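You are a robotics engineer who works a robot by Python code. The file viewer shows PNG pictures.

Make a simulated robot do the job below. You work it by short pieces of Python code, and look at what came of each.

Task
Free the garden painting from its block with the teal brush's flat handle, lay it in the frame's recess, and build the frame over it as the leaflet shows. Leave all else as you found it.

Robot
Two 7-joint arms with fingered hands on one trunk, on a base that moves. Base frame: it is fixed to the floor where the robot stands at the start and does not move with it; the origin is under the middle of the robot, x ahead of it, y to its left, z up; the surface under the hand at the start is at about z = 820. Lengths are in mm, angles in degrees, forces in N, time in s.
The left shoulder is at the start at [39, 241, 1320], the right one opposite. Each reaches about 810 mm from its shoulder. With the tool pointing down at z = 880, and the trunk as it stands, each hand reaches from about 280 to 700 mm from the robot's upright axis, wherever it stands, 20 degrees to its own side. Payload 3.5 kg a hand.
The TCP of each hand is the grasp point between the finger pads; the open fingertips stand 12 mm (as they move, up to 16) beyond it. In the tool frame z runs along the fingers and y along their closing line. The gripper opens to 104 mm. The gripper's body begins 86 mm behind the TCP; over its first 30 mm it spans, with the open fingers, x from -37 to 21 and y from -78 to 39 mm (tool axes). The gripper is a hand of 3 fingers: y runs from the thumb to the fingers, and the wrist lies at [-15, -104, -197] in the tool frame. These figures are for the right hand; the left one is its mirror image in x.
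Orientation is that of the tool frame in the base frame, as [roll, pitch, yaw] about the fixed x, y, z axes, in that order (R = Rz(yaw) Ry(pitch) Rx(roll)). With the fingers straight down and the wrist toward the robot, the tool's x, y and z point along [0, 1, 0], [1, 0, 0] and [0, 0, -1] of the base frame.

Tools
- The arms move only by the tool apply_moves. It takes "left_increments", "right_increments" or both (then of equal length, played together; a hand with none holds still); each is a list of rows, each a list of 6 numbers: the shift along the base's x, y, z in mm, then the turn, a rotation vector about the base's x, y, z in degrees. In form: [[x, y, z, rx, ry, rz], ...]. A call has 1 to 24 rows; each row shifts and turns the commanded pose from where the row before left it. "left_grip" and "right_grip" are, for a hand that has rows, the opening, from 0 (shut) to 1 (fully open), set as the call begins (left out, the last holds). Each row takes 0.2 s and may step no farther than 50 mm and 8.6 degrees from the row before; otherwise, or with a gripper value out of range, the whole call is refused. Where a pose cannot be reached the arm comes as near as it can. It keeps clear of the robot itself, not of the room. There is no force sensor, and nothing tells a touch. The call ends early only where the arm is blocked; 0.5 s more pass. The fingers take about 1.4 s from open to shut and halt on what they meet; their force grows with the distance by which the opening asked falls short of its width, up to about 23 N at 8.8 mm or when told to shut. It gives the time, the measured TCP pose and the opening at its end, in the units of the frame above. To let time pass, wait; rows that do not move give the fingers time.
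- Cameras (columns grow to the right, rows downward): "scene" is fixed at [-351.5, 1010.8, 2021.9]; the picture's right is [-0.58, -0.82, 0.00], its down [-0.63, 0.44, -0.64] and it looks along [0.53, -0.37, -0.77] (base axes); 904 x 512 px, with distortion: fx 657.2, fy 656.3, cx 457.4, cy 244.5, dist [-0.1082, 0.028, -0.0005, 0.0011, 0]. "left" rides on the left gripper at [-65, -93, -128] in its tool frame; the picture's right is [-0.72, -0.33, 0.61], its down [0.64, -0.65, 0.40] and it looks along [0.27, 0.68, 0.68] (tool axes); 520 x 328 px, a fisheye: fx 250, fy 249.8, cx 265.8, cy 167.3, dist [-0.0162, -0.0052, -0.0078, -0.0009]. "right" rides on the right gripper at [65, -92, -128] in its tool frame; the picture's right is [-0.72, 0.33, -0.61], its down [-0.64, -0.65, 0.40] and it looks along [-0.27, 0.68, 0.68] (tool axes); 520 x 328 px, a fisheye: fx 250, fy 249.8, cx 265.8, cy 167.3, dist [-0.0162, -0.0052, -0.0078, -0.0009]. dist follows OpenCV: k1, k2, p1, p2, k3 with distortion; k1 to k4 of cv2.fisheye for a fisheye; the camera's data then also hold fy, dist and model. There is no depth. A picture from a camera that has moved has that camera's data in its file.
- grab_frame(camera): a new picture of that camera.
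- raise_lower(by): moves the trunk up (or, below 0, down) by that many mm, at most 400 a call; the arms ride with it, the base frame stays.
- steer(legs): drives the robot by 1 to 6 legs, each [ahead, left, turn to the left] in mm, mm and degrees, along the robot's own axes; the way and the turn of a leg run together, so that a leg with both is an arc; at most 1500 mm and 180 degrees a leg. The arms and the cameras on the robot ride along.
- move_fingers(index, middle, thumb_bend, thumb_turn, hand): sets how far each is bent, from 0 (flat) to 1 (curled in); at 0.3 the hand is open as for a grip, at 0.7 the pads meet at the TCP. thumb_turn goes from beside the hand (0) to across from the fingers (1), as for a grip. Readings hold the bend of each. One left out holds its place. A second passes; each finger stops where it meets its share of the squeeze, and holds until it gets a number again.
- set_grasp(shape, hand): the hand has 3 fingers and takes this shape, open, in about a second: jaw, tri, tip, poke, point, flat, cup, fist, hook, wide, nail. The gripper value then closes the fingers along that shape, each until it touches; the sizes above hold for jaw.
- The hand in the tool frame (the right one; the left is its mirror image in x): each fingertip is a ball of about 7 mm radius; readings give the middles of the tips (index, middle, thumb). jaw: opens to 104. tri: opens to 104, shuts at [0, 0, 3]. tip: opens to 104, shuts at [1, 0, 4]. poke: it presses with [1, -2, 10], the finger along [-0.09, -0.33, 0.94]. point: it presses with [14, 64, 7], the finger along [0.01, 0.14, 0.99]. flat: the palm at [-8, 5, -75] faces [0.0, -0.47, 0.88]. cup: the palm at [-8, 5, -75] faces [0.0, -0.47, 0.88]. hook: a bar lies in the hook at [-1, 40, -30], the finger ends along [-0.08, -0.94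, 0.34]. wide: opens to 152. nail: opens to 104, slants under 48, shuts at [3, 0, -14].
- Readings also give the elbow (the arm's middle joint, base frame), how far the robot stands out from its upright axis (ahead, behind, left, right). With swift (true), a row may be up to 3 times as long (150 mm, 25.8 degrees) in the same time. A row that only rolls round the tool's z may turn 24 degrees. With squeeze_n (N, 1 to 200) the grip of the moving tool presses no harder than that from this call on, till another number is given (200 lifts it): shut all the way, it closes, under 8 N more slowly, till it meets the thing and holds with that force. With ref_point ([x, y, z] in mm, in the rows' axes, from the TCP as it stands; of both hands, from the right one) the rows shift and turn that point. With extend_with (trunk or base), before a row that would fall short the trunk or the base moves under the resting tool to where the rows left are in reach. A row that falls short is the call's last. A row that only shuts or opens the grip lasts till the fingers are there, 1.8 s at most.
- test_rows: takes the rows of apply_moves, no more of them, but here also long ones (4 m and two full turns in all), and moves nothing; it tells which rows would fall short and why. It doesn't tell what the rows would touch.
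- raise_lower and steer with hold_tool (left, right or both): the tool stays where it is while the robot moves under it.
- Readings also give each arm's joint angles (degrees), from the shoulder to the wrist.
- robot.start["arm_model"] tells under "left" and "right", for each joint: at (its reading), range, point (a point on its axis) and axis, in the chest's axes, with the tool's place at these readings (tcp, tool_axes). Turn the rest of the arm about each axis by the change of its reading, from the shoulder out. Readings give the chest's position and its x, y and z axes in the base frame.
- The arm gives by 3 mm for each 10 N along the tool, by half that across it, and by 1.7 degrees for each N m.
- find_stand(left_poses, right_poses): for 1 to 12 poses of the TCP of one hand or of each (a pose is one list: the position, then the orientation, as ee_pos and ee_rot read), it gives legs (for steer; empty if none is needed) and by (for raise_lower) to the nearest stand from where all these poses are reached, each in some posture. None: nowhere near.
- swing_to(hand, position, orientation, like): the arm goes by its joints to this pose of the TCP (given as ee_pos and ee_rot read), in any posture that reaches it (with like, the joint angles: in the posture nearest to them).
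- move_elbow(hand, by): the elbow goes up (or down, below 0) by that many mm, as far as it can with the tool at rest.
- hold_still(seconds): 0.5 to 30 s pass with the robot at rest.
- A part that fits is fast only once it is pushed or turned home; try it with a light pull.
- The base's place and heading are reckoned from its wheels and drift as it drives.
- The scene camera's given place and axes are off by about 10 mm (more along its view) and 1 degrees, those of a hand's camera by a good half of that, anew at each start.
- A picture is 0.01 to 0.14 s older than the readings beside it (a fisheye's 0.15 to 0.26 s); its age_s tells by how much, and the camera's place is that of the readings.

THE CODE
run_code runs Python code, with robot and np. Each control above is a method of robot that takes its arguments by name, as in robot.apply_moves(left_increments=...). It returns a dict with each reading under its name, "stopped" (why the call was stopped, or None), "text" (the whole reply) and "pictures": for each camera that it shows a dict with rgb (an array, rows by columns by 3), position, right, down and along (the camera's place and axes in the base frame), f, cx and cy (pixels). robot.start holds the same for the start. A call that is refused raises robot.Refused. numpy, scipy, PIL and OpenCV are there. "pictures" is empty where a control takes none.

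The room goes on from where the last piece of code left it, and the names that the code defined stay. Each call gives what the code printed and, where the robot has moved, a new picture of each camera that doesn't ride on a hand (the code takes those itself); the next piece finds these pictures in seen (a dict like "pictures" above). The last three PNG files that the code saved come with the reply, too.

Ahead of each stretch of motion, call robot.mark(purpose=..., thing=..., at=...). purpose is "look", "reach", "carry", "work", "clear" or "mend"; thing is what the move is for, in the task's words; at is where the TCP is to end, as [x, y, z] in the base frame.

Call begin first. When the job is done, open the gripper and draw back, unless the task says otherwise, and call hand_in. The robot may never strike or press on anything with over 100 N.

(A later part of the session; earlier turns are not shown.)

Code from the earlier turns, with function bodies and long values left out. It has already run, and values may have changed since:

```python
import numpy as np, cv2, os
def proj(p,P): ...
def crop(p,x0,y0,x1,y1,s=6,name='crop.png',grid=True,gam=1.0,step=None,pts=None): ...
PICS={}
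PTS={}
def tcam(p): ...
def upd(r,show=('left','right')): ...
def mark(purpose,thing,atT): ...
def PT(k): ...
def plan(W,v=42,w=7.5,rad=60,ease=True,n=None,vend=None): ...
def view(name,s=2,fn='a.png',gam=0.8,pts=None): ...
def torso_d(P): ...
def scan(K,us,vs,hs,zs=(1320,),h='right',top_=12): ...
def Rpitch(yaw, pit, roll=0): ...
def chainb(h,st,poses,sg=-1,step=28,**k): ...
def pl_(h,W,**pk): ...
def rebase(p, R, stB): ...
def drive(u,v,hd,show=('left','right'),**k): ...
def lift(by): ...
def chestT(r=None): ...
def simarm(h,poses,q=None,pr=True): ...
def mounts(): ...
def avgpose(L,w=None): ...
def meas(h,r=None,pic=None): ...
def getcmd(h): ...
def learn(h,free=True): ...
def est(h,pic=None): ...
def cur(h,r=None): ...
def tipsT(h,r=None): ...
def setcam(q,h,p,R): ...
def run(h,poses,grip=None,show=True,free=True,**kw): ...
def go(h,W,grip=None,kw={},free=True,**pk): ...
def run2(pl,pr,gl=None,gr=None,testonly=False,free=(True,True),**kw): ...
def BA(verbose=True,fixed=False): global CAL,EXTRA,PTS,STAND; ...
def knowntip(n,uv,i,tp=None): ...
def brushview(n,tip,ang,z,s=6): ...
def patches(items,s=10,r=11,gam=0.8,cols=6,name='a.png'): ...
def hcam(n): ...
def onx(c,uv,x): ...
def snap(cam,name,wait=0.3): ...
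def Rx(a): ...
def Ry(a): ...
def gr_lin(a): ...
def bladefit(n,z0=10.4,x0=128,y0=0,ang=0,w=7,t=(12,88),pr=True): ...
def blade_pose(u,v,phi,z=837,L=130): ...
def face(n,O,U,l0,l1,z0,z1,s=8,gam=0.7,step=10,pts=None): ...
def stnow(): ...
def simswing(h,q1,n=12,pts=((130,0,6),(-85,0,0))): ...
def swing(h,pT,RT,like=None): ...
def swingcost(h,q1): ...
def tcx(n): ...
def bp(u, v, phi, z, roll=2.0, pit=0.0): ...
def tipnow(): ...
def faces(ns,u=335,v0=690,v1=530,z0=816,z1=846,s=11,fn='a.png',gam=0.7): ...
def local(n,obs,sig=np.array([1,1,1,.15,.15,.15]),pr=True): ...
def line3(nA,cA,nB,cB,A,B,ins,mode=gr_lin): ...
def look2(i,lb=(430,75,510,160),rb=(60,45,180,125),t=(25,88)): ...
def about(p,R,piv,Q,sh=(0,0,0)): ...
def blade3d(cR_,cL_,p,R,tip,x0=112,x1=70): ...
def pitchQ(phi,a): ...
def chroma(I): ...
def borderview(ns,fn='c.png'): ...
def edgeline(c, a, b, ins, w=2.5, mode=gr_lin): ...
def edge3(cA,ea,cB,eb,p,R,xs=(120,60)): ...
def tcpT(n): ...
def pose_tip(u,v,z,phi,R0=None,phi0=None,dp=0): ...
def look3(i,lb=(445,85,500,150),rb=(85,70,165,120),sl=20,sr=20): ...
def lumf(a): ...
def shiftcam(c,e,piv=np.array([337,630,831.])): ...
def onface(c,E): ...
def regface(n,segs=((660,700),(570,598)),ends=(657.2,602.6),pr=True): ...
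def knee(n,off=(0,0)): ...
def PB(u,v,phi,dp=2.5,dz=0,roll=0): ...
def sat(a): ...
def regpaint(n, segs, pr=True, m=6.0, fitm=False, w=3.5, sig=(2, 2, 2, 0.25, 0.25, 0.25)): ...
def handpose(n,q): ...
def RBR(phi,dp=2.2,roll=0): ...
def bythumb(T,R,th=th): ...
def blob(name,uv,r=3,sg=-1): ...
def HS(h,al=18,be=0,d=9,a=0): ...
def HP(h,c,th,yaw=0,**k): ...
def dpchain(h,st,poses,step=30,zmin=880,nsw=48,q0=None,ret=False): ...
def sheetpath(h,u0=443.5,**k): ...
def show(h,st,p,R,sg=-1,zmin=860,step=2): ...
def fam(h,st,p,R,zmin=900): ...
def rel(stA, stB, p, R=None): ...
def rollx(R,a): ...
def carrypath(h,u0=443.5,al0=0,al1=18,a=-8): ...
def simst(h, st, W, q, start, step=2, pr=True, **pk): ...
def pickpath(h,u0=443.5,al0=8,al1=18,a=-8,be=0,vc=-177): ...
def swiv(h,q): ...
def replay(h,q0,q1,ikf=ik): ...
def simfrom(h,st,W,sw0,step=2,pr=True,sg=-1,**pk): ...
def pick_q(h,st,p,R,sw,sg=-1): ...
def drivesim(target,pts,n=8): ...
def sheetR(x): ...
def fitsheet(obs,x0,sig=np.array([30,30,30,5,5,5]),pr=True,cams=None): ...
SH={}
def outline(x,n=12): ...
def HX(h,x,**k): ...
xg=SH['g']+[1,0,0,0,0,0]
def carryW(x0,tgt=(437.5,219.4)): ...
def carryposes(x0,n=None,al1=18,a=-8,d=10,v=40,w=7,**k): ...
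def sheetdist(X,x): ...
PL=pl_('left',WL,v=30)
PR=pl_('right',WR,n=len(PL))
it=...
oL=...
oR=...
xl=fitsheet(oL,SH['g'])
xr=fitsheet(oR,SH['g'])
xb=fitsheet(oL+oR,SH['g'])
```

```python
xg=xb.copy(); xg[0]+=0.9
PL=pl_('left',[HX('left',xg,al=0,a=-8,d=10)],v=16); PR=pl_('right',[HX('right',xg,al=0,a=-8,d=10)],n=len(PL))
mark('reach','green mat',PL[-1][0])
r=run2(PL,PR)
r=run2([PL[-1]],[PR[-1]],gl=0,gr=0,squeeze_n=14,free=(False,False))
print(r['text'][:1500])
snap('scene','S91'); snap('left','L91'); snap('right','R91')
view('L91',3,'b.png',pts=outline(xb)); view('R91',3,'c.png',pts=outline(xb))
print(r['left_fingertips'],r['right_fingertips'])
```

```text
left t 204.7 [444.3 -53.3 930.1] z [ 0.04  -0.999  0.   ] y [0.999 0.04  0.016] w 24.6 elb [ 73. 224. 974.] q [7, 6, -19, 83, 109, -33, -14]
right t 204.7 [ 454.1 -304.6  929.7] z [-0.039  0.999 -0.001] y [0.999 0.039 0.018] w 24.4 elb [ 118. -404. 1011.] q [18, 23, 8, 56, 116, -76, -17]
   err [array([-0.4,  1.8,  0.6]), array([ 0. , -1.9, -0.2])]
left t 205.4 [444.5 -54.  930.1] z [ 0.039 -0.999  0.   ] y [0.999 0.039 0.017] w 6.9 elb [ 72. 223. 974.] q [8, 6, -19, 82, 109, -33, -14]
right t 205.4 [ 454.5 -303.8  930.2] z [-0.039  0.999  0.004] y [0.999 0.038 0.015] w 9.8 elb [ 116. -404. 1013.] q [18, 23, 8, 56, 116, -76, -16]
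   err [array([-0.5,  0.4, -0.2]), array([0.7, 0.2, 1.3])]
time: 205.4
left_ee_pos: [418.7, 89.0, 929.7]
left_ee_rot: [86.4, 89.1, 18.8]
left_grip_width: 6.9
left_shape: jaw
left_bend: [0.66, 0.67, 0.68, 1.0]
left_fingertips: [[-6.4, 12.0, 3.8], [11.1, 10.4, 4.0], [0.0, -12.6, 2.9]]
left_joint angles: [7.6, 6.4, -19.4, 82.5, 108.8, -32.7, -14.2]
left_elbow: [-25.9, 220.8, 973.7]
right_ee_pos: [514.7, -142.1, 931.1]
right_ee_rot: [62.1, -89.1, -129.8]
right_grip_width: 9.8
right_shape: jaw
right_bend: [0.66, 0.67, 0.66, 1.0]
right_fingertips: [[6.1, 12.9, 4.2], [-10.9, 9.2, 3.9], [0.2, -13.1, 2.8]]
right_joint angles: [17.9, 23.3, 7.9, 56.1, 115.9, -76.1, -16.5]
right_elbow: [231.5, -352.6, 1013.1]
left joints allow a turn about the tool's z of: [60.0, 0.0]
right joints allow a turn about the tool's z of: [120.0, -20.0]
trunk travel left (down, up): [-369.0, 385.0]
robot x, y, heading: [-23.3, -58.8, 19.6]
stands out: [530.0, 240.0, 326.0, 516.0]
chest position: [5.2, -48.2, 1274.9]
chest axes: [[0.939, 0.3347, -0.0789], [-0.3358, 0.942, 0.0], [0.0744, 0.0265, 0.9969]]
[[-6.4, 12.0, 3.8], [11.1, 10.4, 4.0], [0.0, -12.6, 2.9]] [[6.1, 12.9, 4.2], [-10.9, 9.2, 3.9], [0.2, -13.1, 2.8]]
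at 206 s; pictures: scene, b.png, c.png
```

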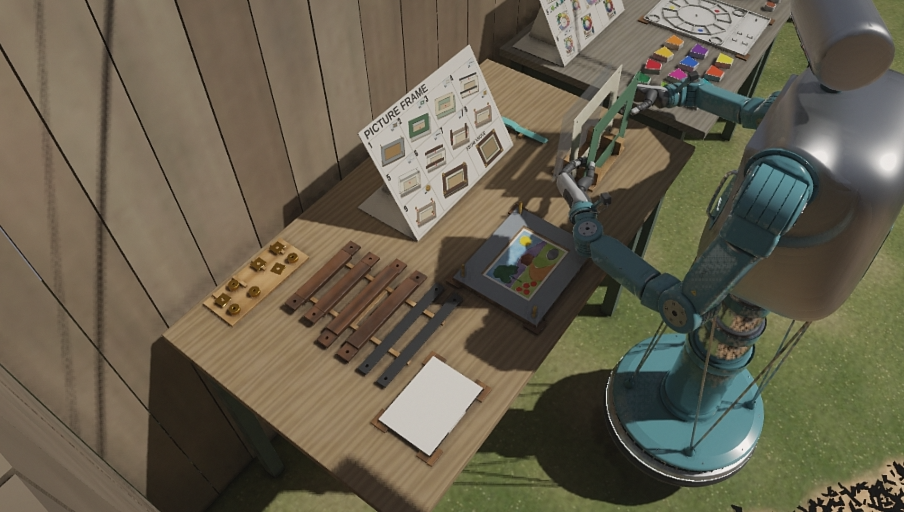

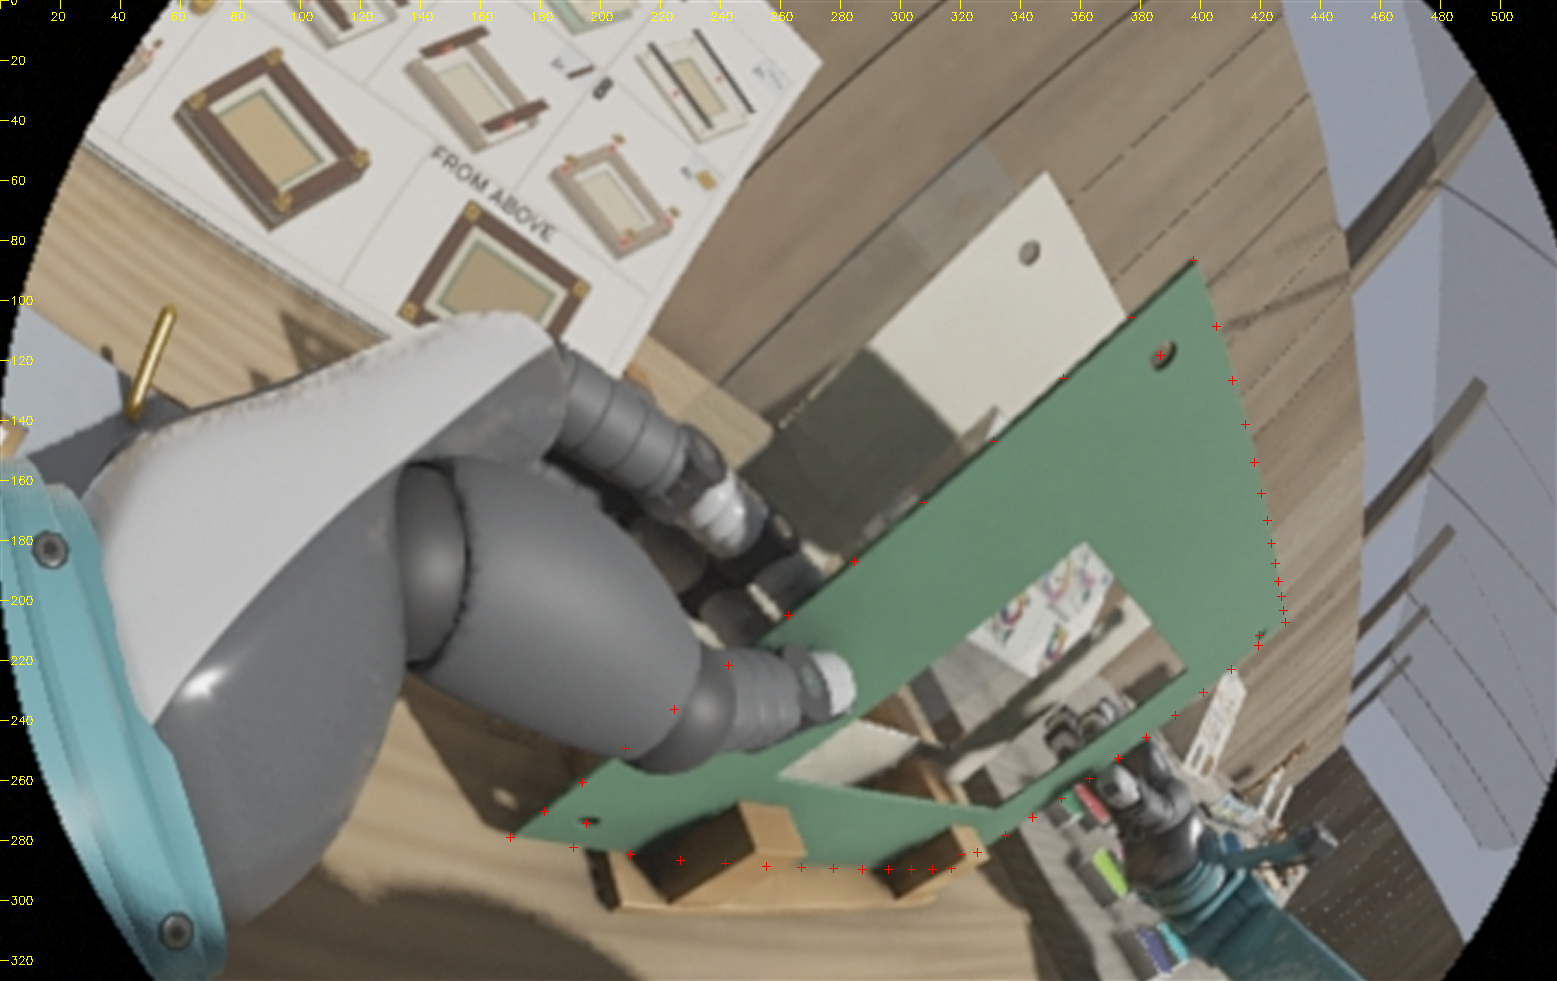

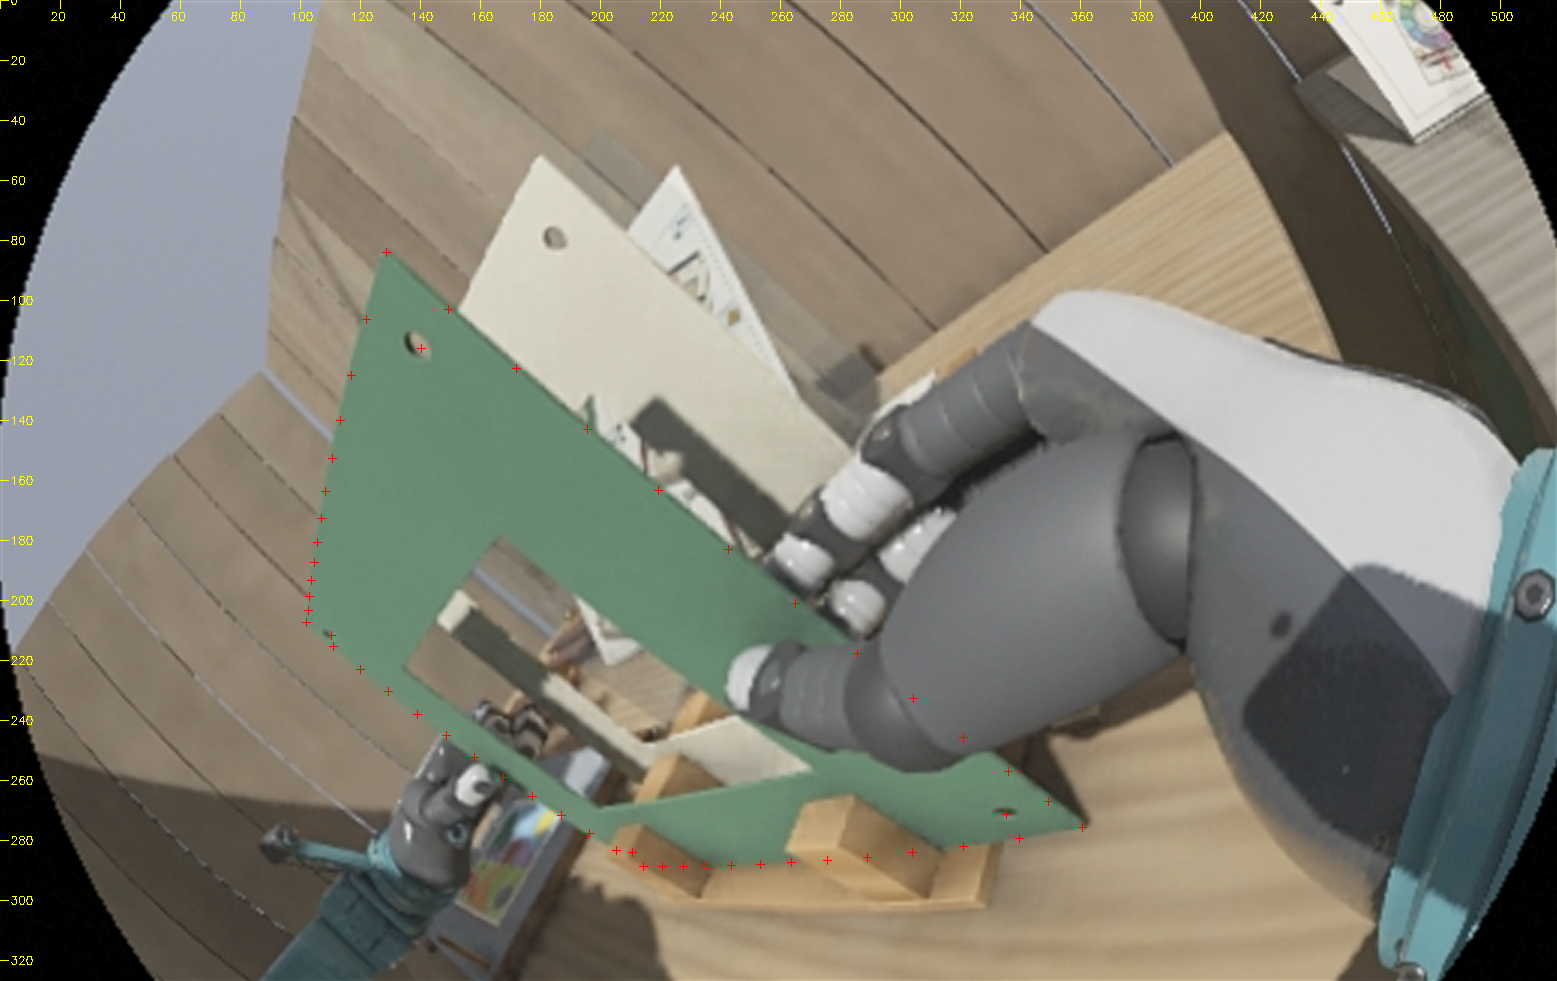

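```python
g=robot.grab_frame(camera='right'); print({k:v for k,v in g.items() if k not in('pictures','text')})
```

```text
{'stopped': None, 'taken': ''}
at 206 s; pictures: none, as the robot has not moved
```

```python
r=upd(robot.hold_still(seconds=0.5))
print(r['left_fingertips'],r['right_fingertips'],r['left_bend'],r['right_bend'])
```

```text
left t 206.1 [444.5 -54.1 930.2] z [ 0.04  -0.999  0.001] y [0.999 0.04  0.017] w 0.0 elb [ 72. 223. 974.] q [8, 6, -19, 82, 109, -33, -14]
right t 206.1 [ 454.3 -303.2  930.6] z [-0.038  0.999  0.005] y [0.999 0.038 0.015] w 0.1 elb [ 115. -405. 1011.] q [18, 23, 8, 56, 116, -76, -16]
[[-6.1, 6.0, 4.0], [11.7, 5.4, 3.2], [-0.2, -6.0, 3.0]] [[6.7, 6.0, 2.8], [-11.4, 5.7, 3.8], [-0.4, -7.6, 2.8]] [0.7, 0.7, 0.7, 1.0] [0.71, 0.7, 0.7, 1.0]
at 206 s; pictures: scene
```

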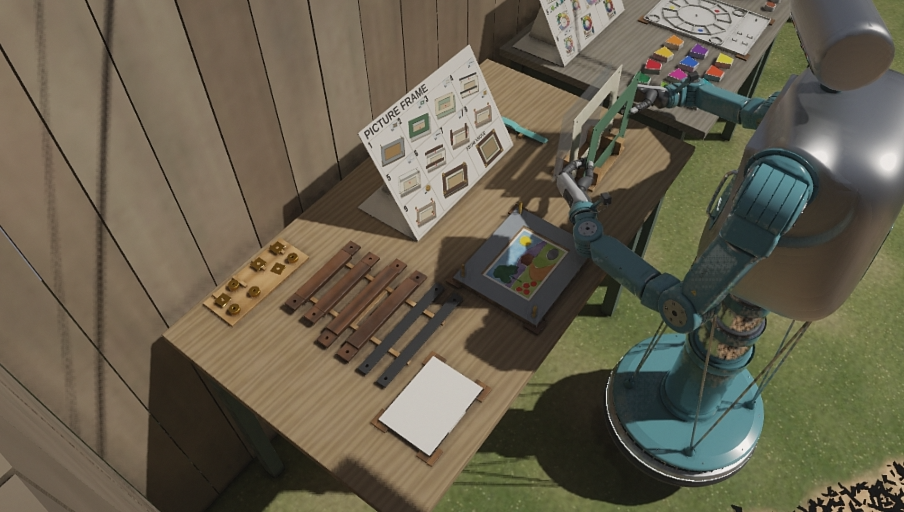

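```python
x1=xg+np.array([-0.5,0,66,0,0,0])
PL=pl_('left',[HX('left',x1,al=0,a=-8,d=10)],v=20); PR=pl_('right',[HX('right',x1,al=0,a=-8,d=10)],n=len(PL))
mark('carry','green mat',HP('left',(437.5,219.4,850),0,al=18,a=-8,d=10)[0])
r=run2(PL,PR,free=(False,False))
snap('scene','S92'); snap('left','L92'); snap('right','R92')
xn=x1-np.array([0.9,0,0,0,0,0])
view('L92',3,'b.png',pts=outline(xn)); view('R92',3,'c.png',pts=outline(xn))
print(r['left_fingertips'],r['right_fingertips'])
```

```text
left t 208.4 [443.3 -54.5 994.9] z [ 0.04  -0.999  0.001] y [0.999 0.04  0.015] w 0.0 elb [ 90. 280. 988.] q [11, 18, -30, 98, 99, -19, 10]
right t 208.4 [ 454.1 -302.9  994.9] z [-0.038  0.999  0.006] y [0.999 0.038 0.016] w 0.1 elb [  93. -422. 1011.] q [13, 26, 9, 74, 115, -71, -2]
   err [array([-0.6, -0.4, -1.5]), array([-0. ,  1.3, -1. ])]
[[-6.1, 6.0, 4.0], [12.2, 5.6, 2.9], [-0.2, -6.0, 3.0]] [[5.3, 4.3, 2.6], [-9.7, 5.3, 5.9], [-0.2, -7.4, 3.5]]
at 208 s; pictures: scene, b.png, c.png
```

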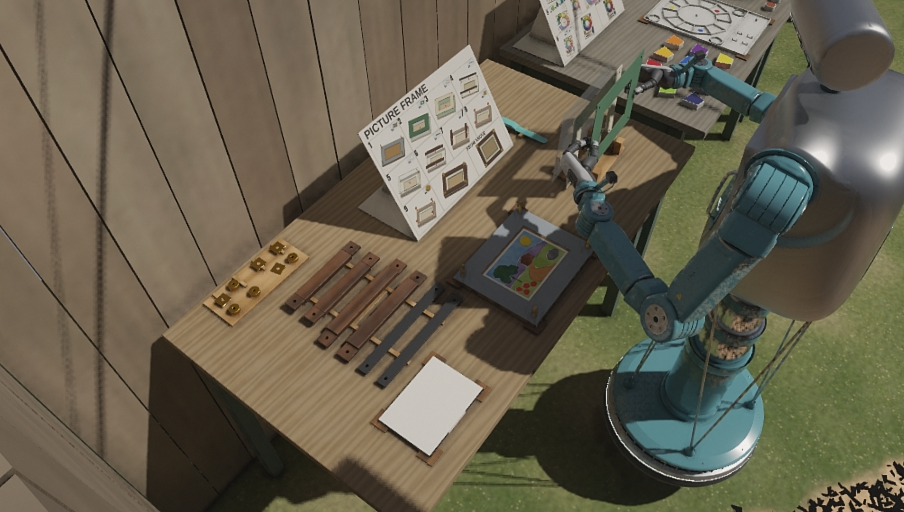

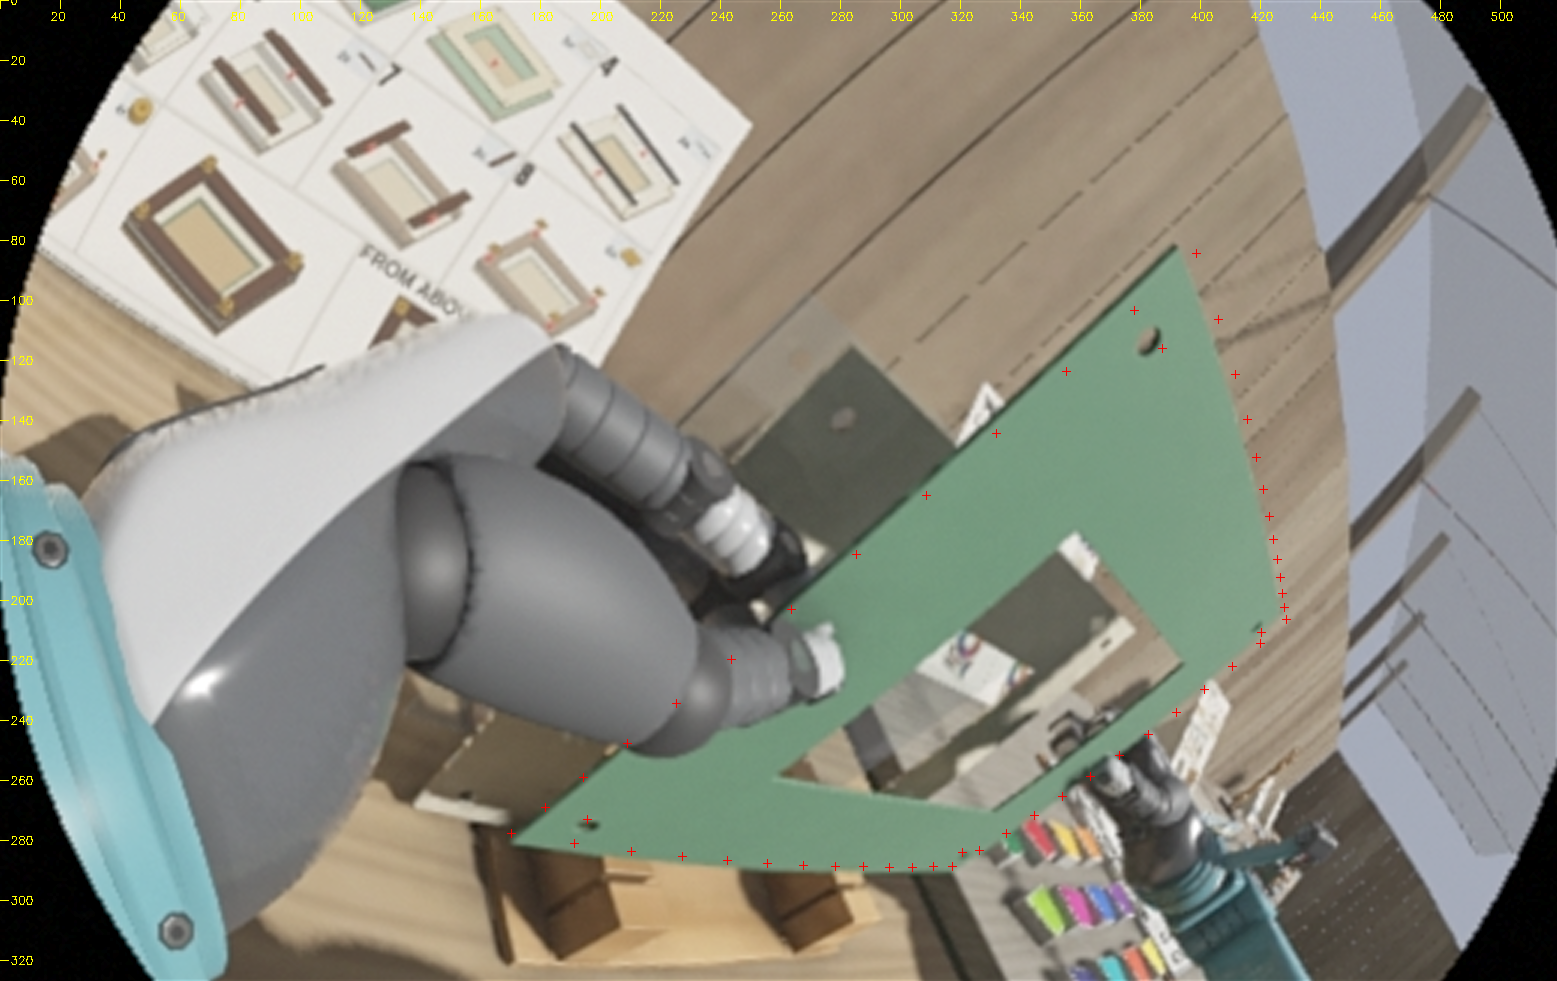

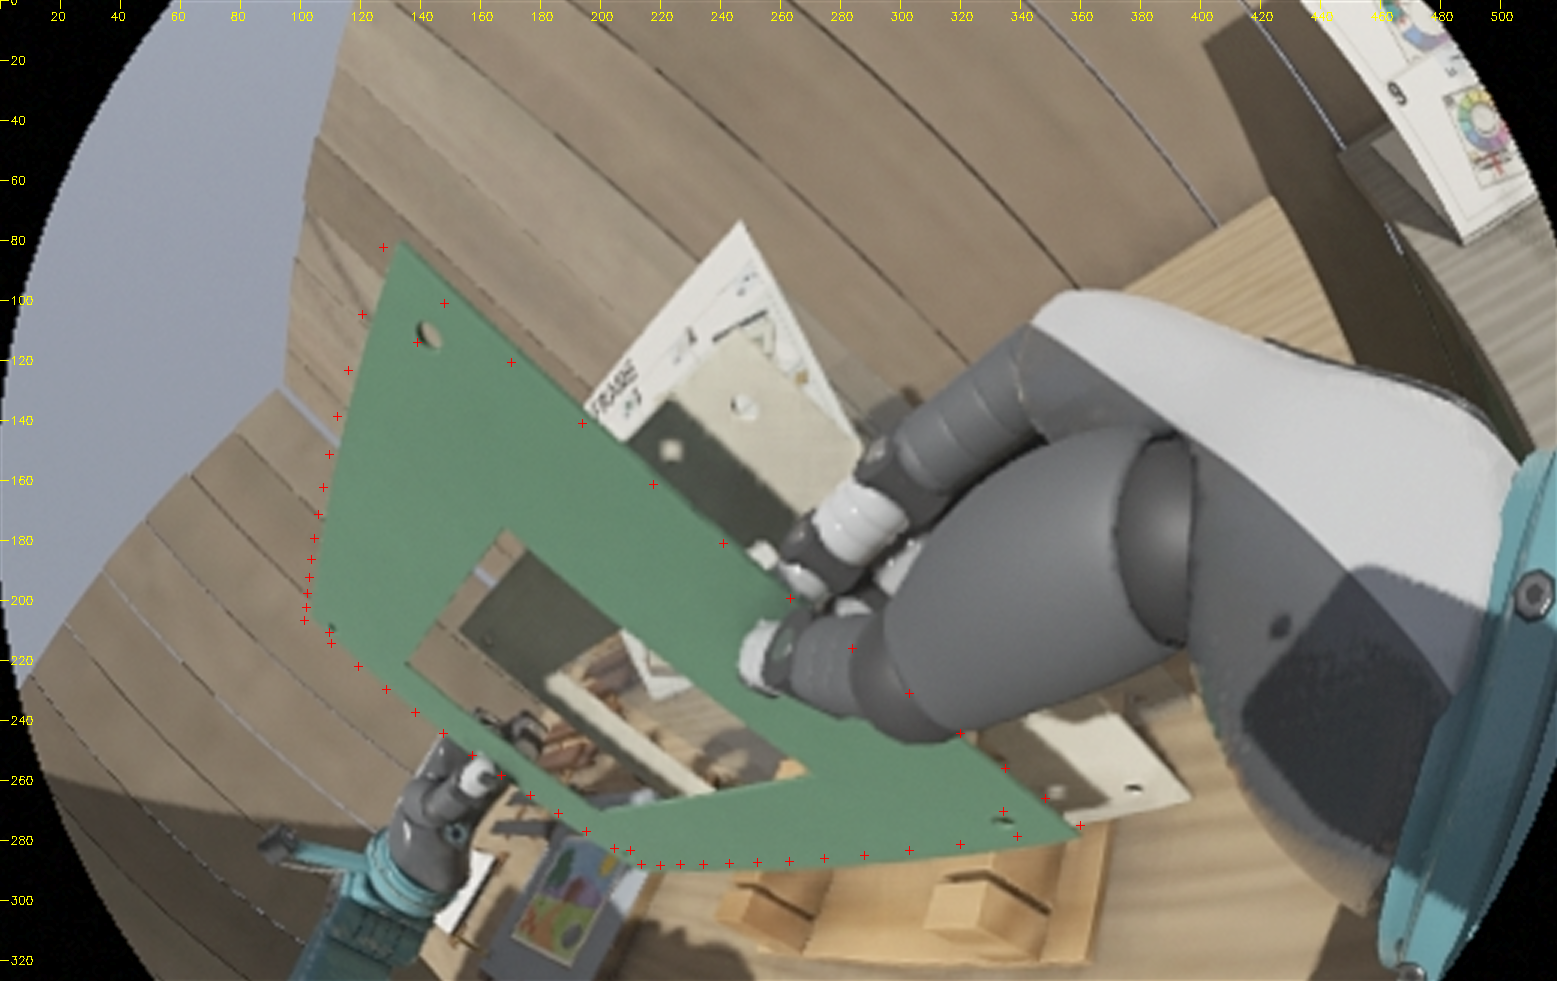

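```python
def carry2(xs,tgt=(437.5,219.4,895),n=None,al1=18,a=-8,d=10,v=40,w=7,th1=0,mid=None):
    xs=np.array(xs,float)
    W=[xs]+(mid or [np.array([385,xs[1]+35,1008,84,1,0]),np.array([368,-60,1003,68,0,0]),np.array([365,30,992,52,0,0]),np.array([368,120,972,32,0,0]),np.array([385,205,940,10,0,0])])+[np.array([*tgt,th1,-0.15,0])]
    P=plan([(x[:3],sheetR(x)) for x in W],v=v,w=w,rad=30,n=n)
    out={'left':[],'right':[],'sheet':P}
    for c,Q in P:
        th=np.degrees(np.arctan2(Q[2,0],Q[2,2])); f=np.clip((xs[3]-th)/(xs[3]-th1),0,1)
        for h in('left','right'):
            p,R=HS(h,al=al1*f,a=a,d=d); out[h].append((c+Q@p,Q@R))
    return out
CP=carry2(x1,w=6,v=36)
print(len(CP['sheet']))
for h in('left','right'):
    print(h); simarm(h,CP[h])
run2(CP['left'],CP['right'],testonly=True)
```

```text
18
left
[429. -46. 997.] q [ 10.  22. -32. 102.  96. -17.  16.] e 0.1 elb [ 80. 297. 990.] wr [317. 147. 983.]
[400. -29. 999.] q [  6.  29. -34. 109.  89. -13.  29.] e 0.1 elb [  63.  332. 1002.] wr [287. 164. 991.]
[381.  -5. 999.] q [  2.  35. -33. 115.  81. -12.  43.] e 0.1 elb [  46.  359. 1016.] wr [ 266.  187. 1000.]
[373.  24. 998.] q [ -2.  39. -28. 119.  77. -16.  53.] e 0.0 elb [  30.  377. 1028.] wr [ 257.  214. 1011.]
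[368.  54. 996.] q [ -5.  43. -23. 121.  78. -19.  59.] e 0.1 elb [  19.  399. 1045.] wr [ 251.  243. 1022.]
[364.  85. 993.] q [ -8.  49. -19. 122.  82. -20.  63.] e 0.1 elb [  13.  421. 1067.] wr [ 247.  272. 1033.]
[362. 118. 990.] q [-11.  55. -15. 122.  89. -22.  65.] e 0.1 elb [   9.  442. 1092.] wr [ 247.  302. 1042.]
[361. 150. 986.] q [-15.  60. -10. 121.  97. -24.  65.] e 0.1 elb [   7.  458. 1116.] wr [ 248.  332. 1052.]
[360. 177. 981.] q [-17.  64.  -6. 119. 102. -28.  66.] e 0.0 elb [   8.  469. 1136.] wr [ 252.  356. 1061.]
[361. 203. 976.] q [-19.  67.  -3. 116. 106. -31.  67.] e 0.0 elb [  11.  477. 1153.] wr [ 259.  379. 1069.]
[361. 228. 971.] q [-20.  70.  -1. 113. 110. -36.  69.] e 0.0 elb [  16.  484. 1168.] wr [ 267.  402. 1076.]
[363. 253. 965.] q [-18.  73.  -2. 109. 113. -41.  70.] e 0.0 elb [  24.  488. 1179.] wr [ 279.  424. 1081.]
[367. 275. 957.] q [-13.  74.  -6. 104. 115. -47.  72.] e 0.1 elb [  35.  489. 1183.] wr [ 293.  443. 1085.]
[371. 297. 950.] q [ -5.  74. -11.  98. 114. -55.  75.] e 0.1 elb [  46.  488. 1180.] wr [ 309.  462. 1087.]
[376. 317. 942.] q [  5.  72. -17.  91. 111. -64.  77.] e 0.0 elb [  60.  483. 1170.] wr [ 328.  479. 1088.]
[392. 333. 927.] q [ 17.  66. -23.  81. 106. -74.  79.] e 0.1 elb [  86.  471. 1149.] wr [ 357.  492. 1080.]
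[417. 341. 906.] q [ 30.  58. -29.  67.  99. -82.  78.] e 0.0 elb [ 128.  447. 1128.] wr [ 395.  498. 1064.]
[430. 344. 895.] q [ 36.  54. -31.  58.  96. -86.  76.] e 0.0 elb [ 152.  433. 1123.] wr [ 415.  500. 1055.]
right
[ 438. -296.  997.] q [  8.  26.  10.  82. 115. -68.   1.] e 0.0 elb [  70. -420. 1007.] wr [ 338. -496.  983.]
[ 406. -279.  999.] q [ -1.  26.  11.  93. 113. -63.   7.] e 0.0 elb [  28. -420. 1004.] wr [ 302. -477.  991.]
[ 385. -255.  999.] q [ -7.  26.  10. 103. 109. -57.  15.] e 0.0 elb [  -2. -419. 1005.] wr [ 276. -450. 1000.]
[ 375. -226.  998.] q [-11.  27.   6. 110. 101. -50.  26.] e 0.1 elb [ -18. -422. 1008.] wr [ 262. -419. 1011.]
[ 368. -196.  996.] q [-12.  29.   1. 117.  91. -44.  40.] e 0.2 elb [ -25. -427. 1012.] wr [ 252. -386. 1022.]
[ 364. -165.  993.] q [-12.  30.  -5. 122.  78. -41.  57.] e 0.2 elb [ -21. -427. 1012.] wr [ 247. -352. 1032.]
[ 362. -132.  990.] q [-10.  27. -10. 125.  63. -44.  72.] e 0.1 elb [ -13. -414. 1003.] wr [ 247. -317. 1042.]
[ 361. -100.  986.] q [ -7.  22. -14. 126.  51. -51.  84.] e 0.1 elb [  -4. -387.  991.] wr [ 248. -282. 1052.]
[360. -73. 981.] q [ -5.  17. -17. 127.  43. -58.  92.] e 0.0 elb [   7. -361.  981.] wr [ 252. -253. 1061.]
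[361. -47. 976.] q [ -2.  12. -21. 126.  37. -65.  99.] e 0.0 elb [  19. -335.  975.] wr [ 259. -224. 1068.]
[361. -22. 971.] q [  1.   7. -24. 124.  31. -71. 105.] e 0.0 elb [  34. -309.  971.] wr [ 267. -196. 1076.]
[363.   3. 965.] q [  4.   3. -26. 121.  28. -76. 110.] e 0.0 elb [  49. -285.  971.] wr [ 278. -168. 1081.]
[367.  25. 957.] q [  7.  -1. -28. 117.  25. -81. 114.] e 0.0 elb [  66. -262.  973.] wr [ 293. -143. 1085.]
[371.  47. 950.] q [ 10.  -5. -29. 111.  24. -85. 117.] e 0.0 elb [  82. -241.  978.] wr [ 309. -118. 1087.]
[376.  67. 942.] q [ 14.  -9. -29. 105.  23. -88. 120.] e 0.0 elb [ 100. -221.  985.] wr [ 328.  -95. 1088.]
[391.  83. 927.] q [ 19. -12. -28.  95.  24. -89. 122.] e 0.0 elb [ 122. -205.  996.] wr [ 356.  -76. 1080.]
[416.  91. 906.] q [ 25. -15. -26.  82.  26. -87. 121.] e 0.0 elb [ 151. -195. 1011.] wr [ 394.  -66. 1064.]
[429.  94. 895.] q [ 28. -16. -24.  75.  27. -86. 120.] e 0.0 elb [ 167. -190. 1021.] wr [ 414.  -61. 1055.]
18 every row is in reach
left fingertips at the last pose, as now bent (base frame): [[275.0, 458.0, 888.0], [258.0, 453.0, 888.0], [271.0, 454.0, 900.0]]
right fingertips at the last pose, as now bent (base frame): [[359.0, 227.0, 889.0], [343.0, 223.0, 889.0], [353.0, 228.0, 901.0]]
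at 208 s; pictures: scene
```

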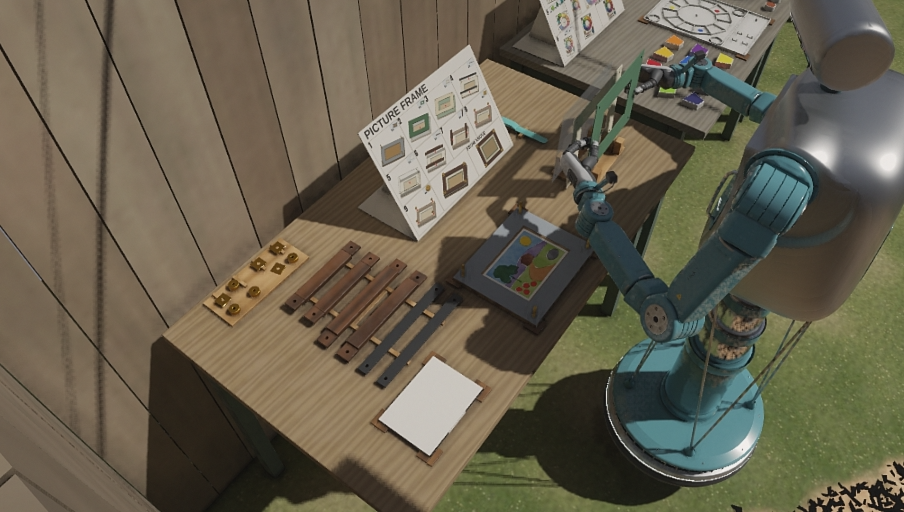

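```python
CP=carry2(x1,w=5,v=32); print(len(CP['sheet']))
r=run2(CP['left'],CP['right'],free=(False,False))
snap('scene','S93'); snap('left','L93'); snap('right','R93')
xn=np.array([437.5,219.4,896,0,-0.15,0])
POST=np.array([[343,100.4,872.5],[344,339,872.5],[531.5,100,872.5],[532,338.2,872.5]])
view('L93',3,'b.png',pts=np.vstack([outline(xn),POST])); view('R93',3,'c.png',pts=np.vstack([outline(xn),POST]))
print(r['left_fingertips'],r['right_fingertips'])
```

```text
21
left t 213.0 [431.5 344.4 895.1] z [-0.008 -0.951 -0.308] y [-0.001  0.308 -0.951] w 0.0 elb [ 154.  431. 1123.] q [36, 53, -31, 57, 95, -87, 76]
right t 213.0 [428.9  95.  895.4] z [ 0.002  0.953 -0.304] y [-0.001 -0.304 -0.953] w 0.1 elb [ 209. -253. 1034.] q [39, -1, -48, 75, 49, -74, 135]
   err [array([ 1.6,  0.3, -0.3]), array([-0.7,  0.6,  0.3])]
[[-6.1, 6.0, 4.0], [12.2, 5.6, 2.9], [0.0, -5.0, 2.6]] [[6.3, 6.2, 2.9], [-11.3, 5.1, 5.2], [1.6, -6.3, 2.4]]
at 213 s; pictures: scene, b.png, c.png
```

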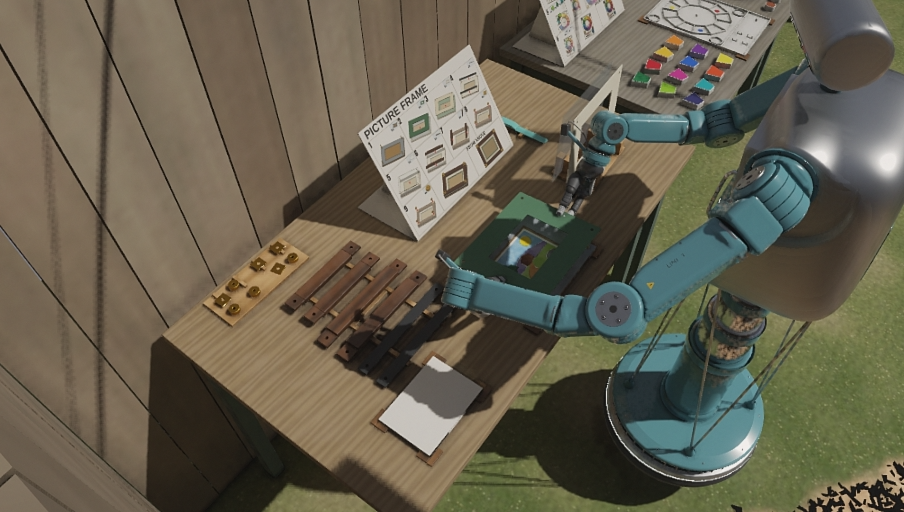

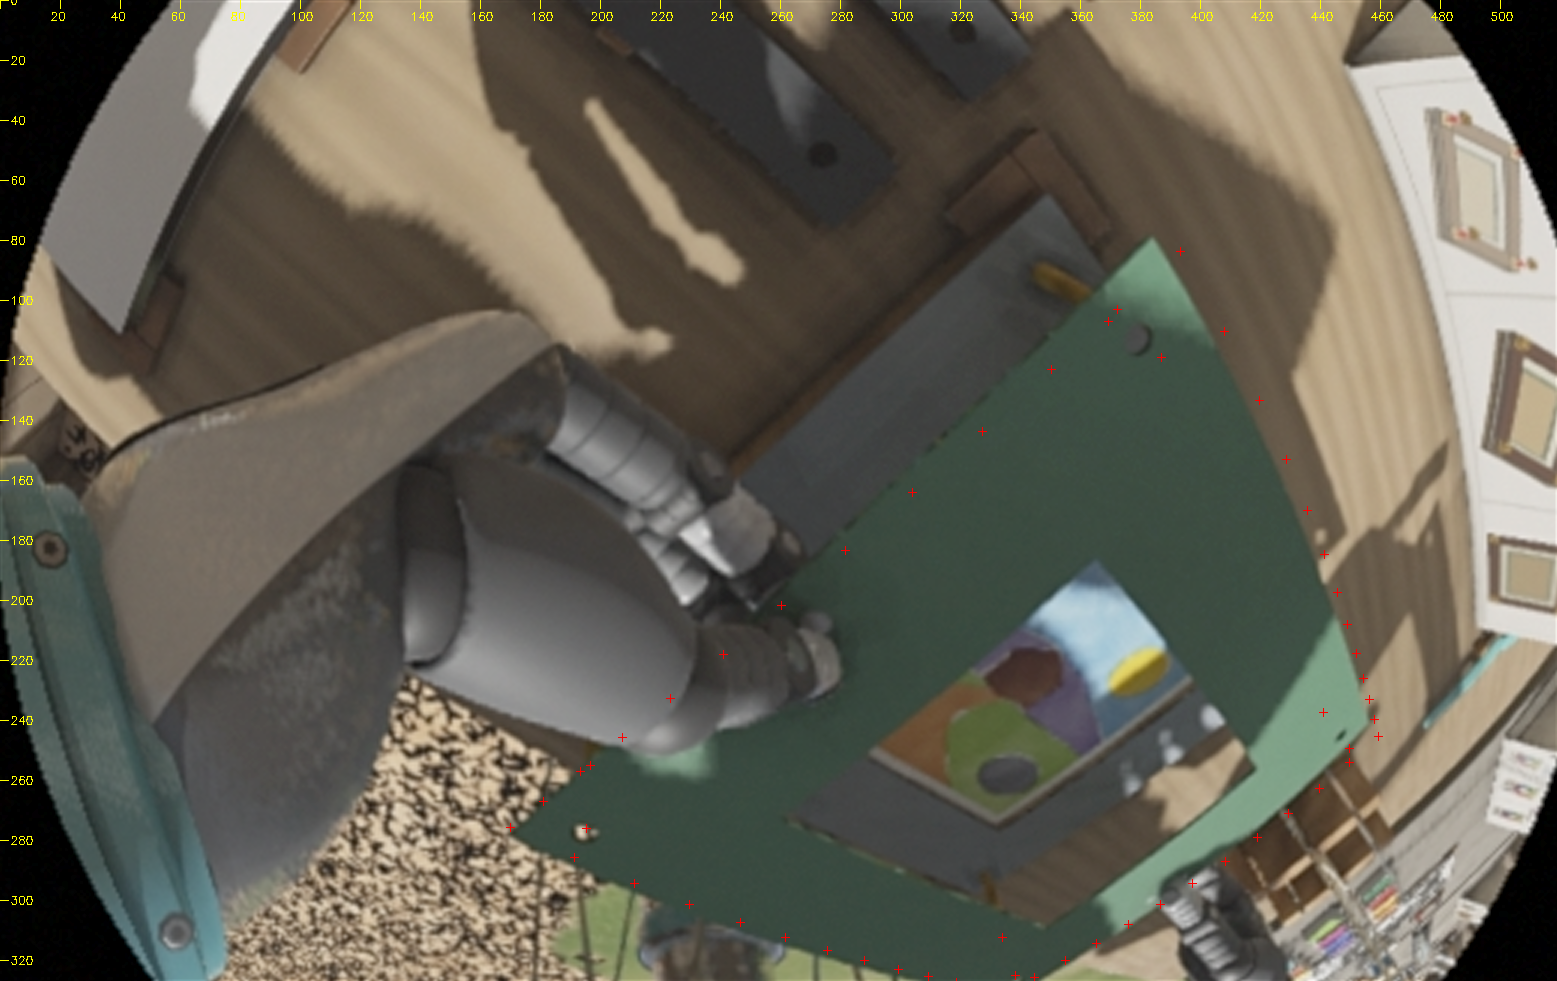

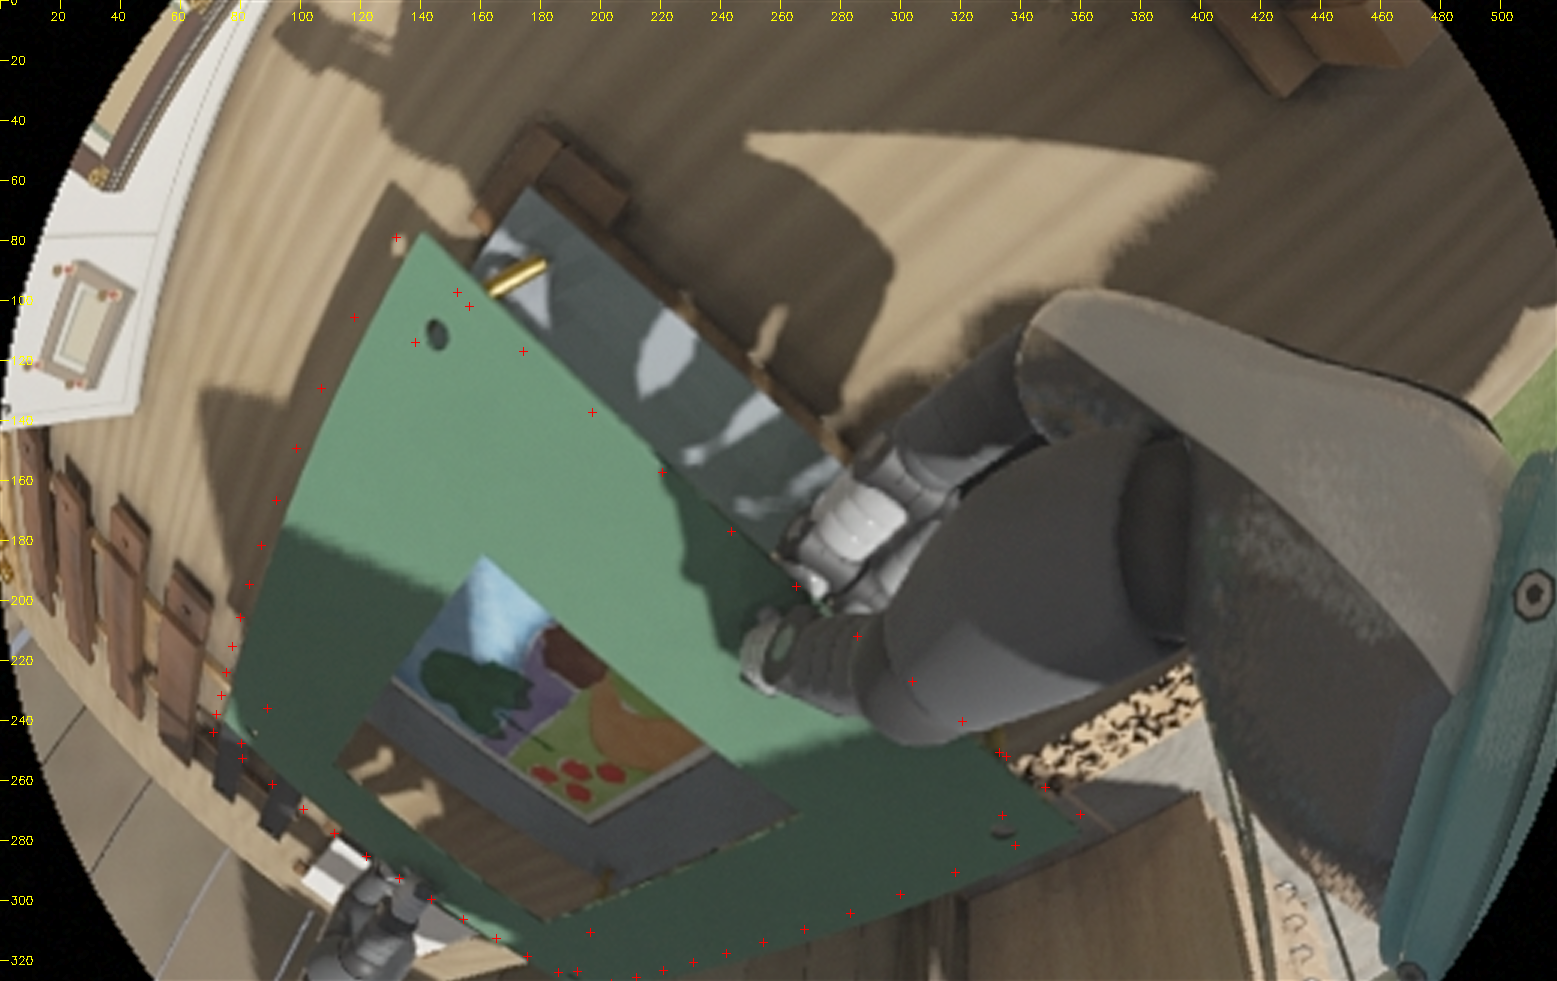

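```python
print([k for k in PTS])
for k in ['OFL','OFR','ONL','ONR','pFLb','pFRb','pNLb','pNRb','pFLt','pFRt','pNLt','pNRt','RNR','RNL','RFL','RFR']: print(k,PT(k).round(1))
it=[('L93','hTL',(379.5,113)),('L93','TL',(384,78.5)),('L93','hBL',(195,277.5)),('L93','BL',(169.5,277)),('L93','hTR',(447,245)),('L93','wTL',(365,187)),('L93','wBL',(262.5,273)),('L93','wTR',(418,257)),('L93','wBR',(349,309))]
it+=[('L93',k,tuple(proj(tcam('L93'),PT(k))[0])) for k in ['OFL','pFLb','pNRb','RNR']]
it+=[('R93','hTR',(145.5,111.5)),('R93','TR',(140,77.5)),('R93','hBR',(334.5,277)),('R93','BR',(359,275)),('R93','hTL',(85,244)),('R93','wTR',(161,185)),('R93','wBR',(267,271)),('R93','wTL',(111,255)),('R93','wBL',(181,307))]
it+=[('R93',k,tuple(proj(tcam('R93'),PT(k))[0])) for k in ['OFR','pFRb','pNLb','RNL']]
patches(it,s=14,r=10,name='b.png',cols=7,gam=0.6)
crop(PICS['S93'],430,170,620,340,s=8,name='a.png',gam=0.6,pts=proj(tcam('S93'),np.vstack([outline(xn)[::12][:4],outline(xn)[-4:]])));
```

```text
['lfBL', 'lfBR', 'lfTR', 'RFR', 'RNR', 'RNL', 'RFL', 'OFR', 'ONR', 'pFRb', 'pFRt', 'pFLb', 'pFLt', 'pNLb', 'tabFR', 'aNR', 'aNL', 'aFL', 'aFR', 'pNRb', 'btip', 'ferr', 'lfTL', 'OFL', 'ONL', 'r_nl', 'r_fl', 'r_nr', 'r_fr', 'r_nrb', 'r_frb', 'gpTL', 'gpBL', 'gpTR', 'gpBR', 'h1L', 'h2L', 'h3L', 'h1R', 'h2R', 'h3R', 'bFL', 'bNL', 'h4R', 'h4L', 'h5R', 'h6R', 'pNLt', 'pNRt', 'ghBR', 'chBR', 'qBR', 'gTL', 'ghTL', 'gBL', 'ghBL', 'gTR', 'cTL', 'chTL', 'qTL']
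OFL [548.  354.5 833.3]
OFR [546.2  82.9 833.1]
ONL [327.8 354.6 832.5]
ONR [327.4  84.  833.3]
pFLb [531.7 338.2 833.9]
pFRb [531.5 100.3 833.6]
pNLb [344.1 338.5 833.6]
pNRb [343.3 100.4 834.2]
pFLt [531.8 337.9 871.8]
pFRt [531.4  99.6 871.1]
pNLt [343.6 339.3 872.3]
pNRt [342.9 100.5 872.4]
RNR [372.3 129.3 833.3]
RNL [372.4 309.7 833.3]
RFL [502.6 309.6 833.4]
RFR [502.4 129.2 833.4]
at 213 s; pictures: b.png, a.png
```

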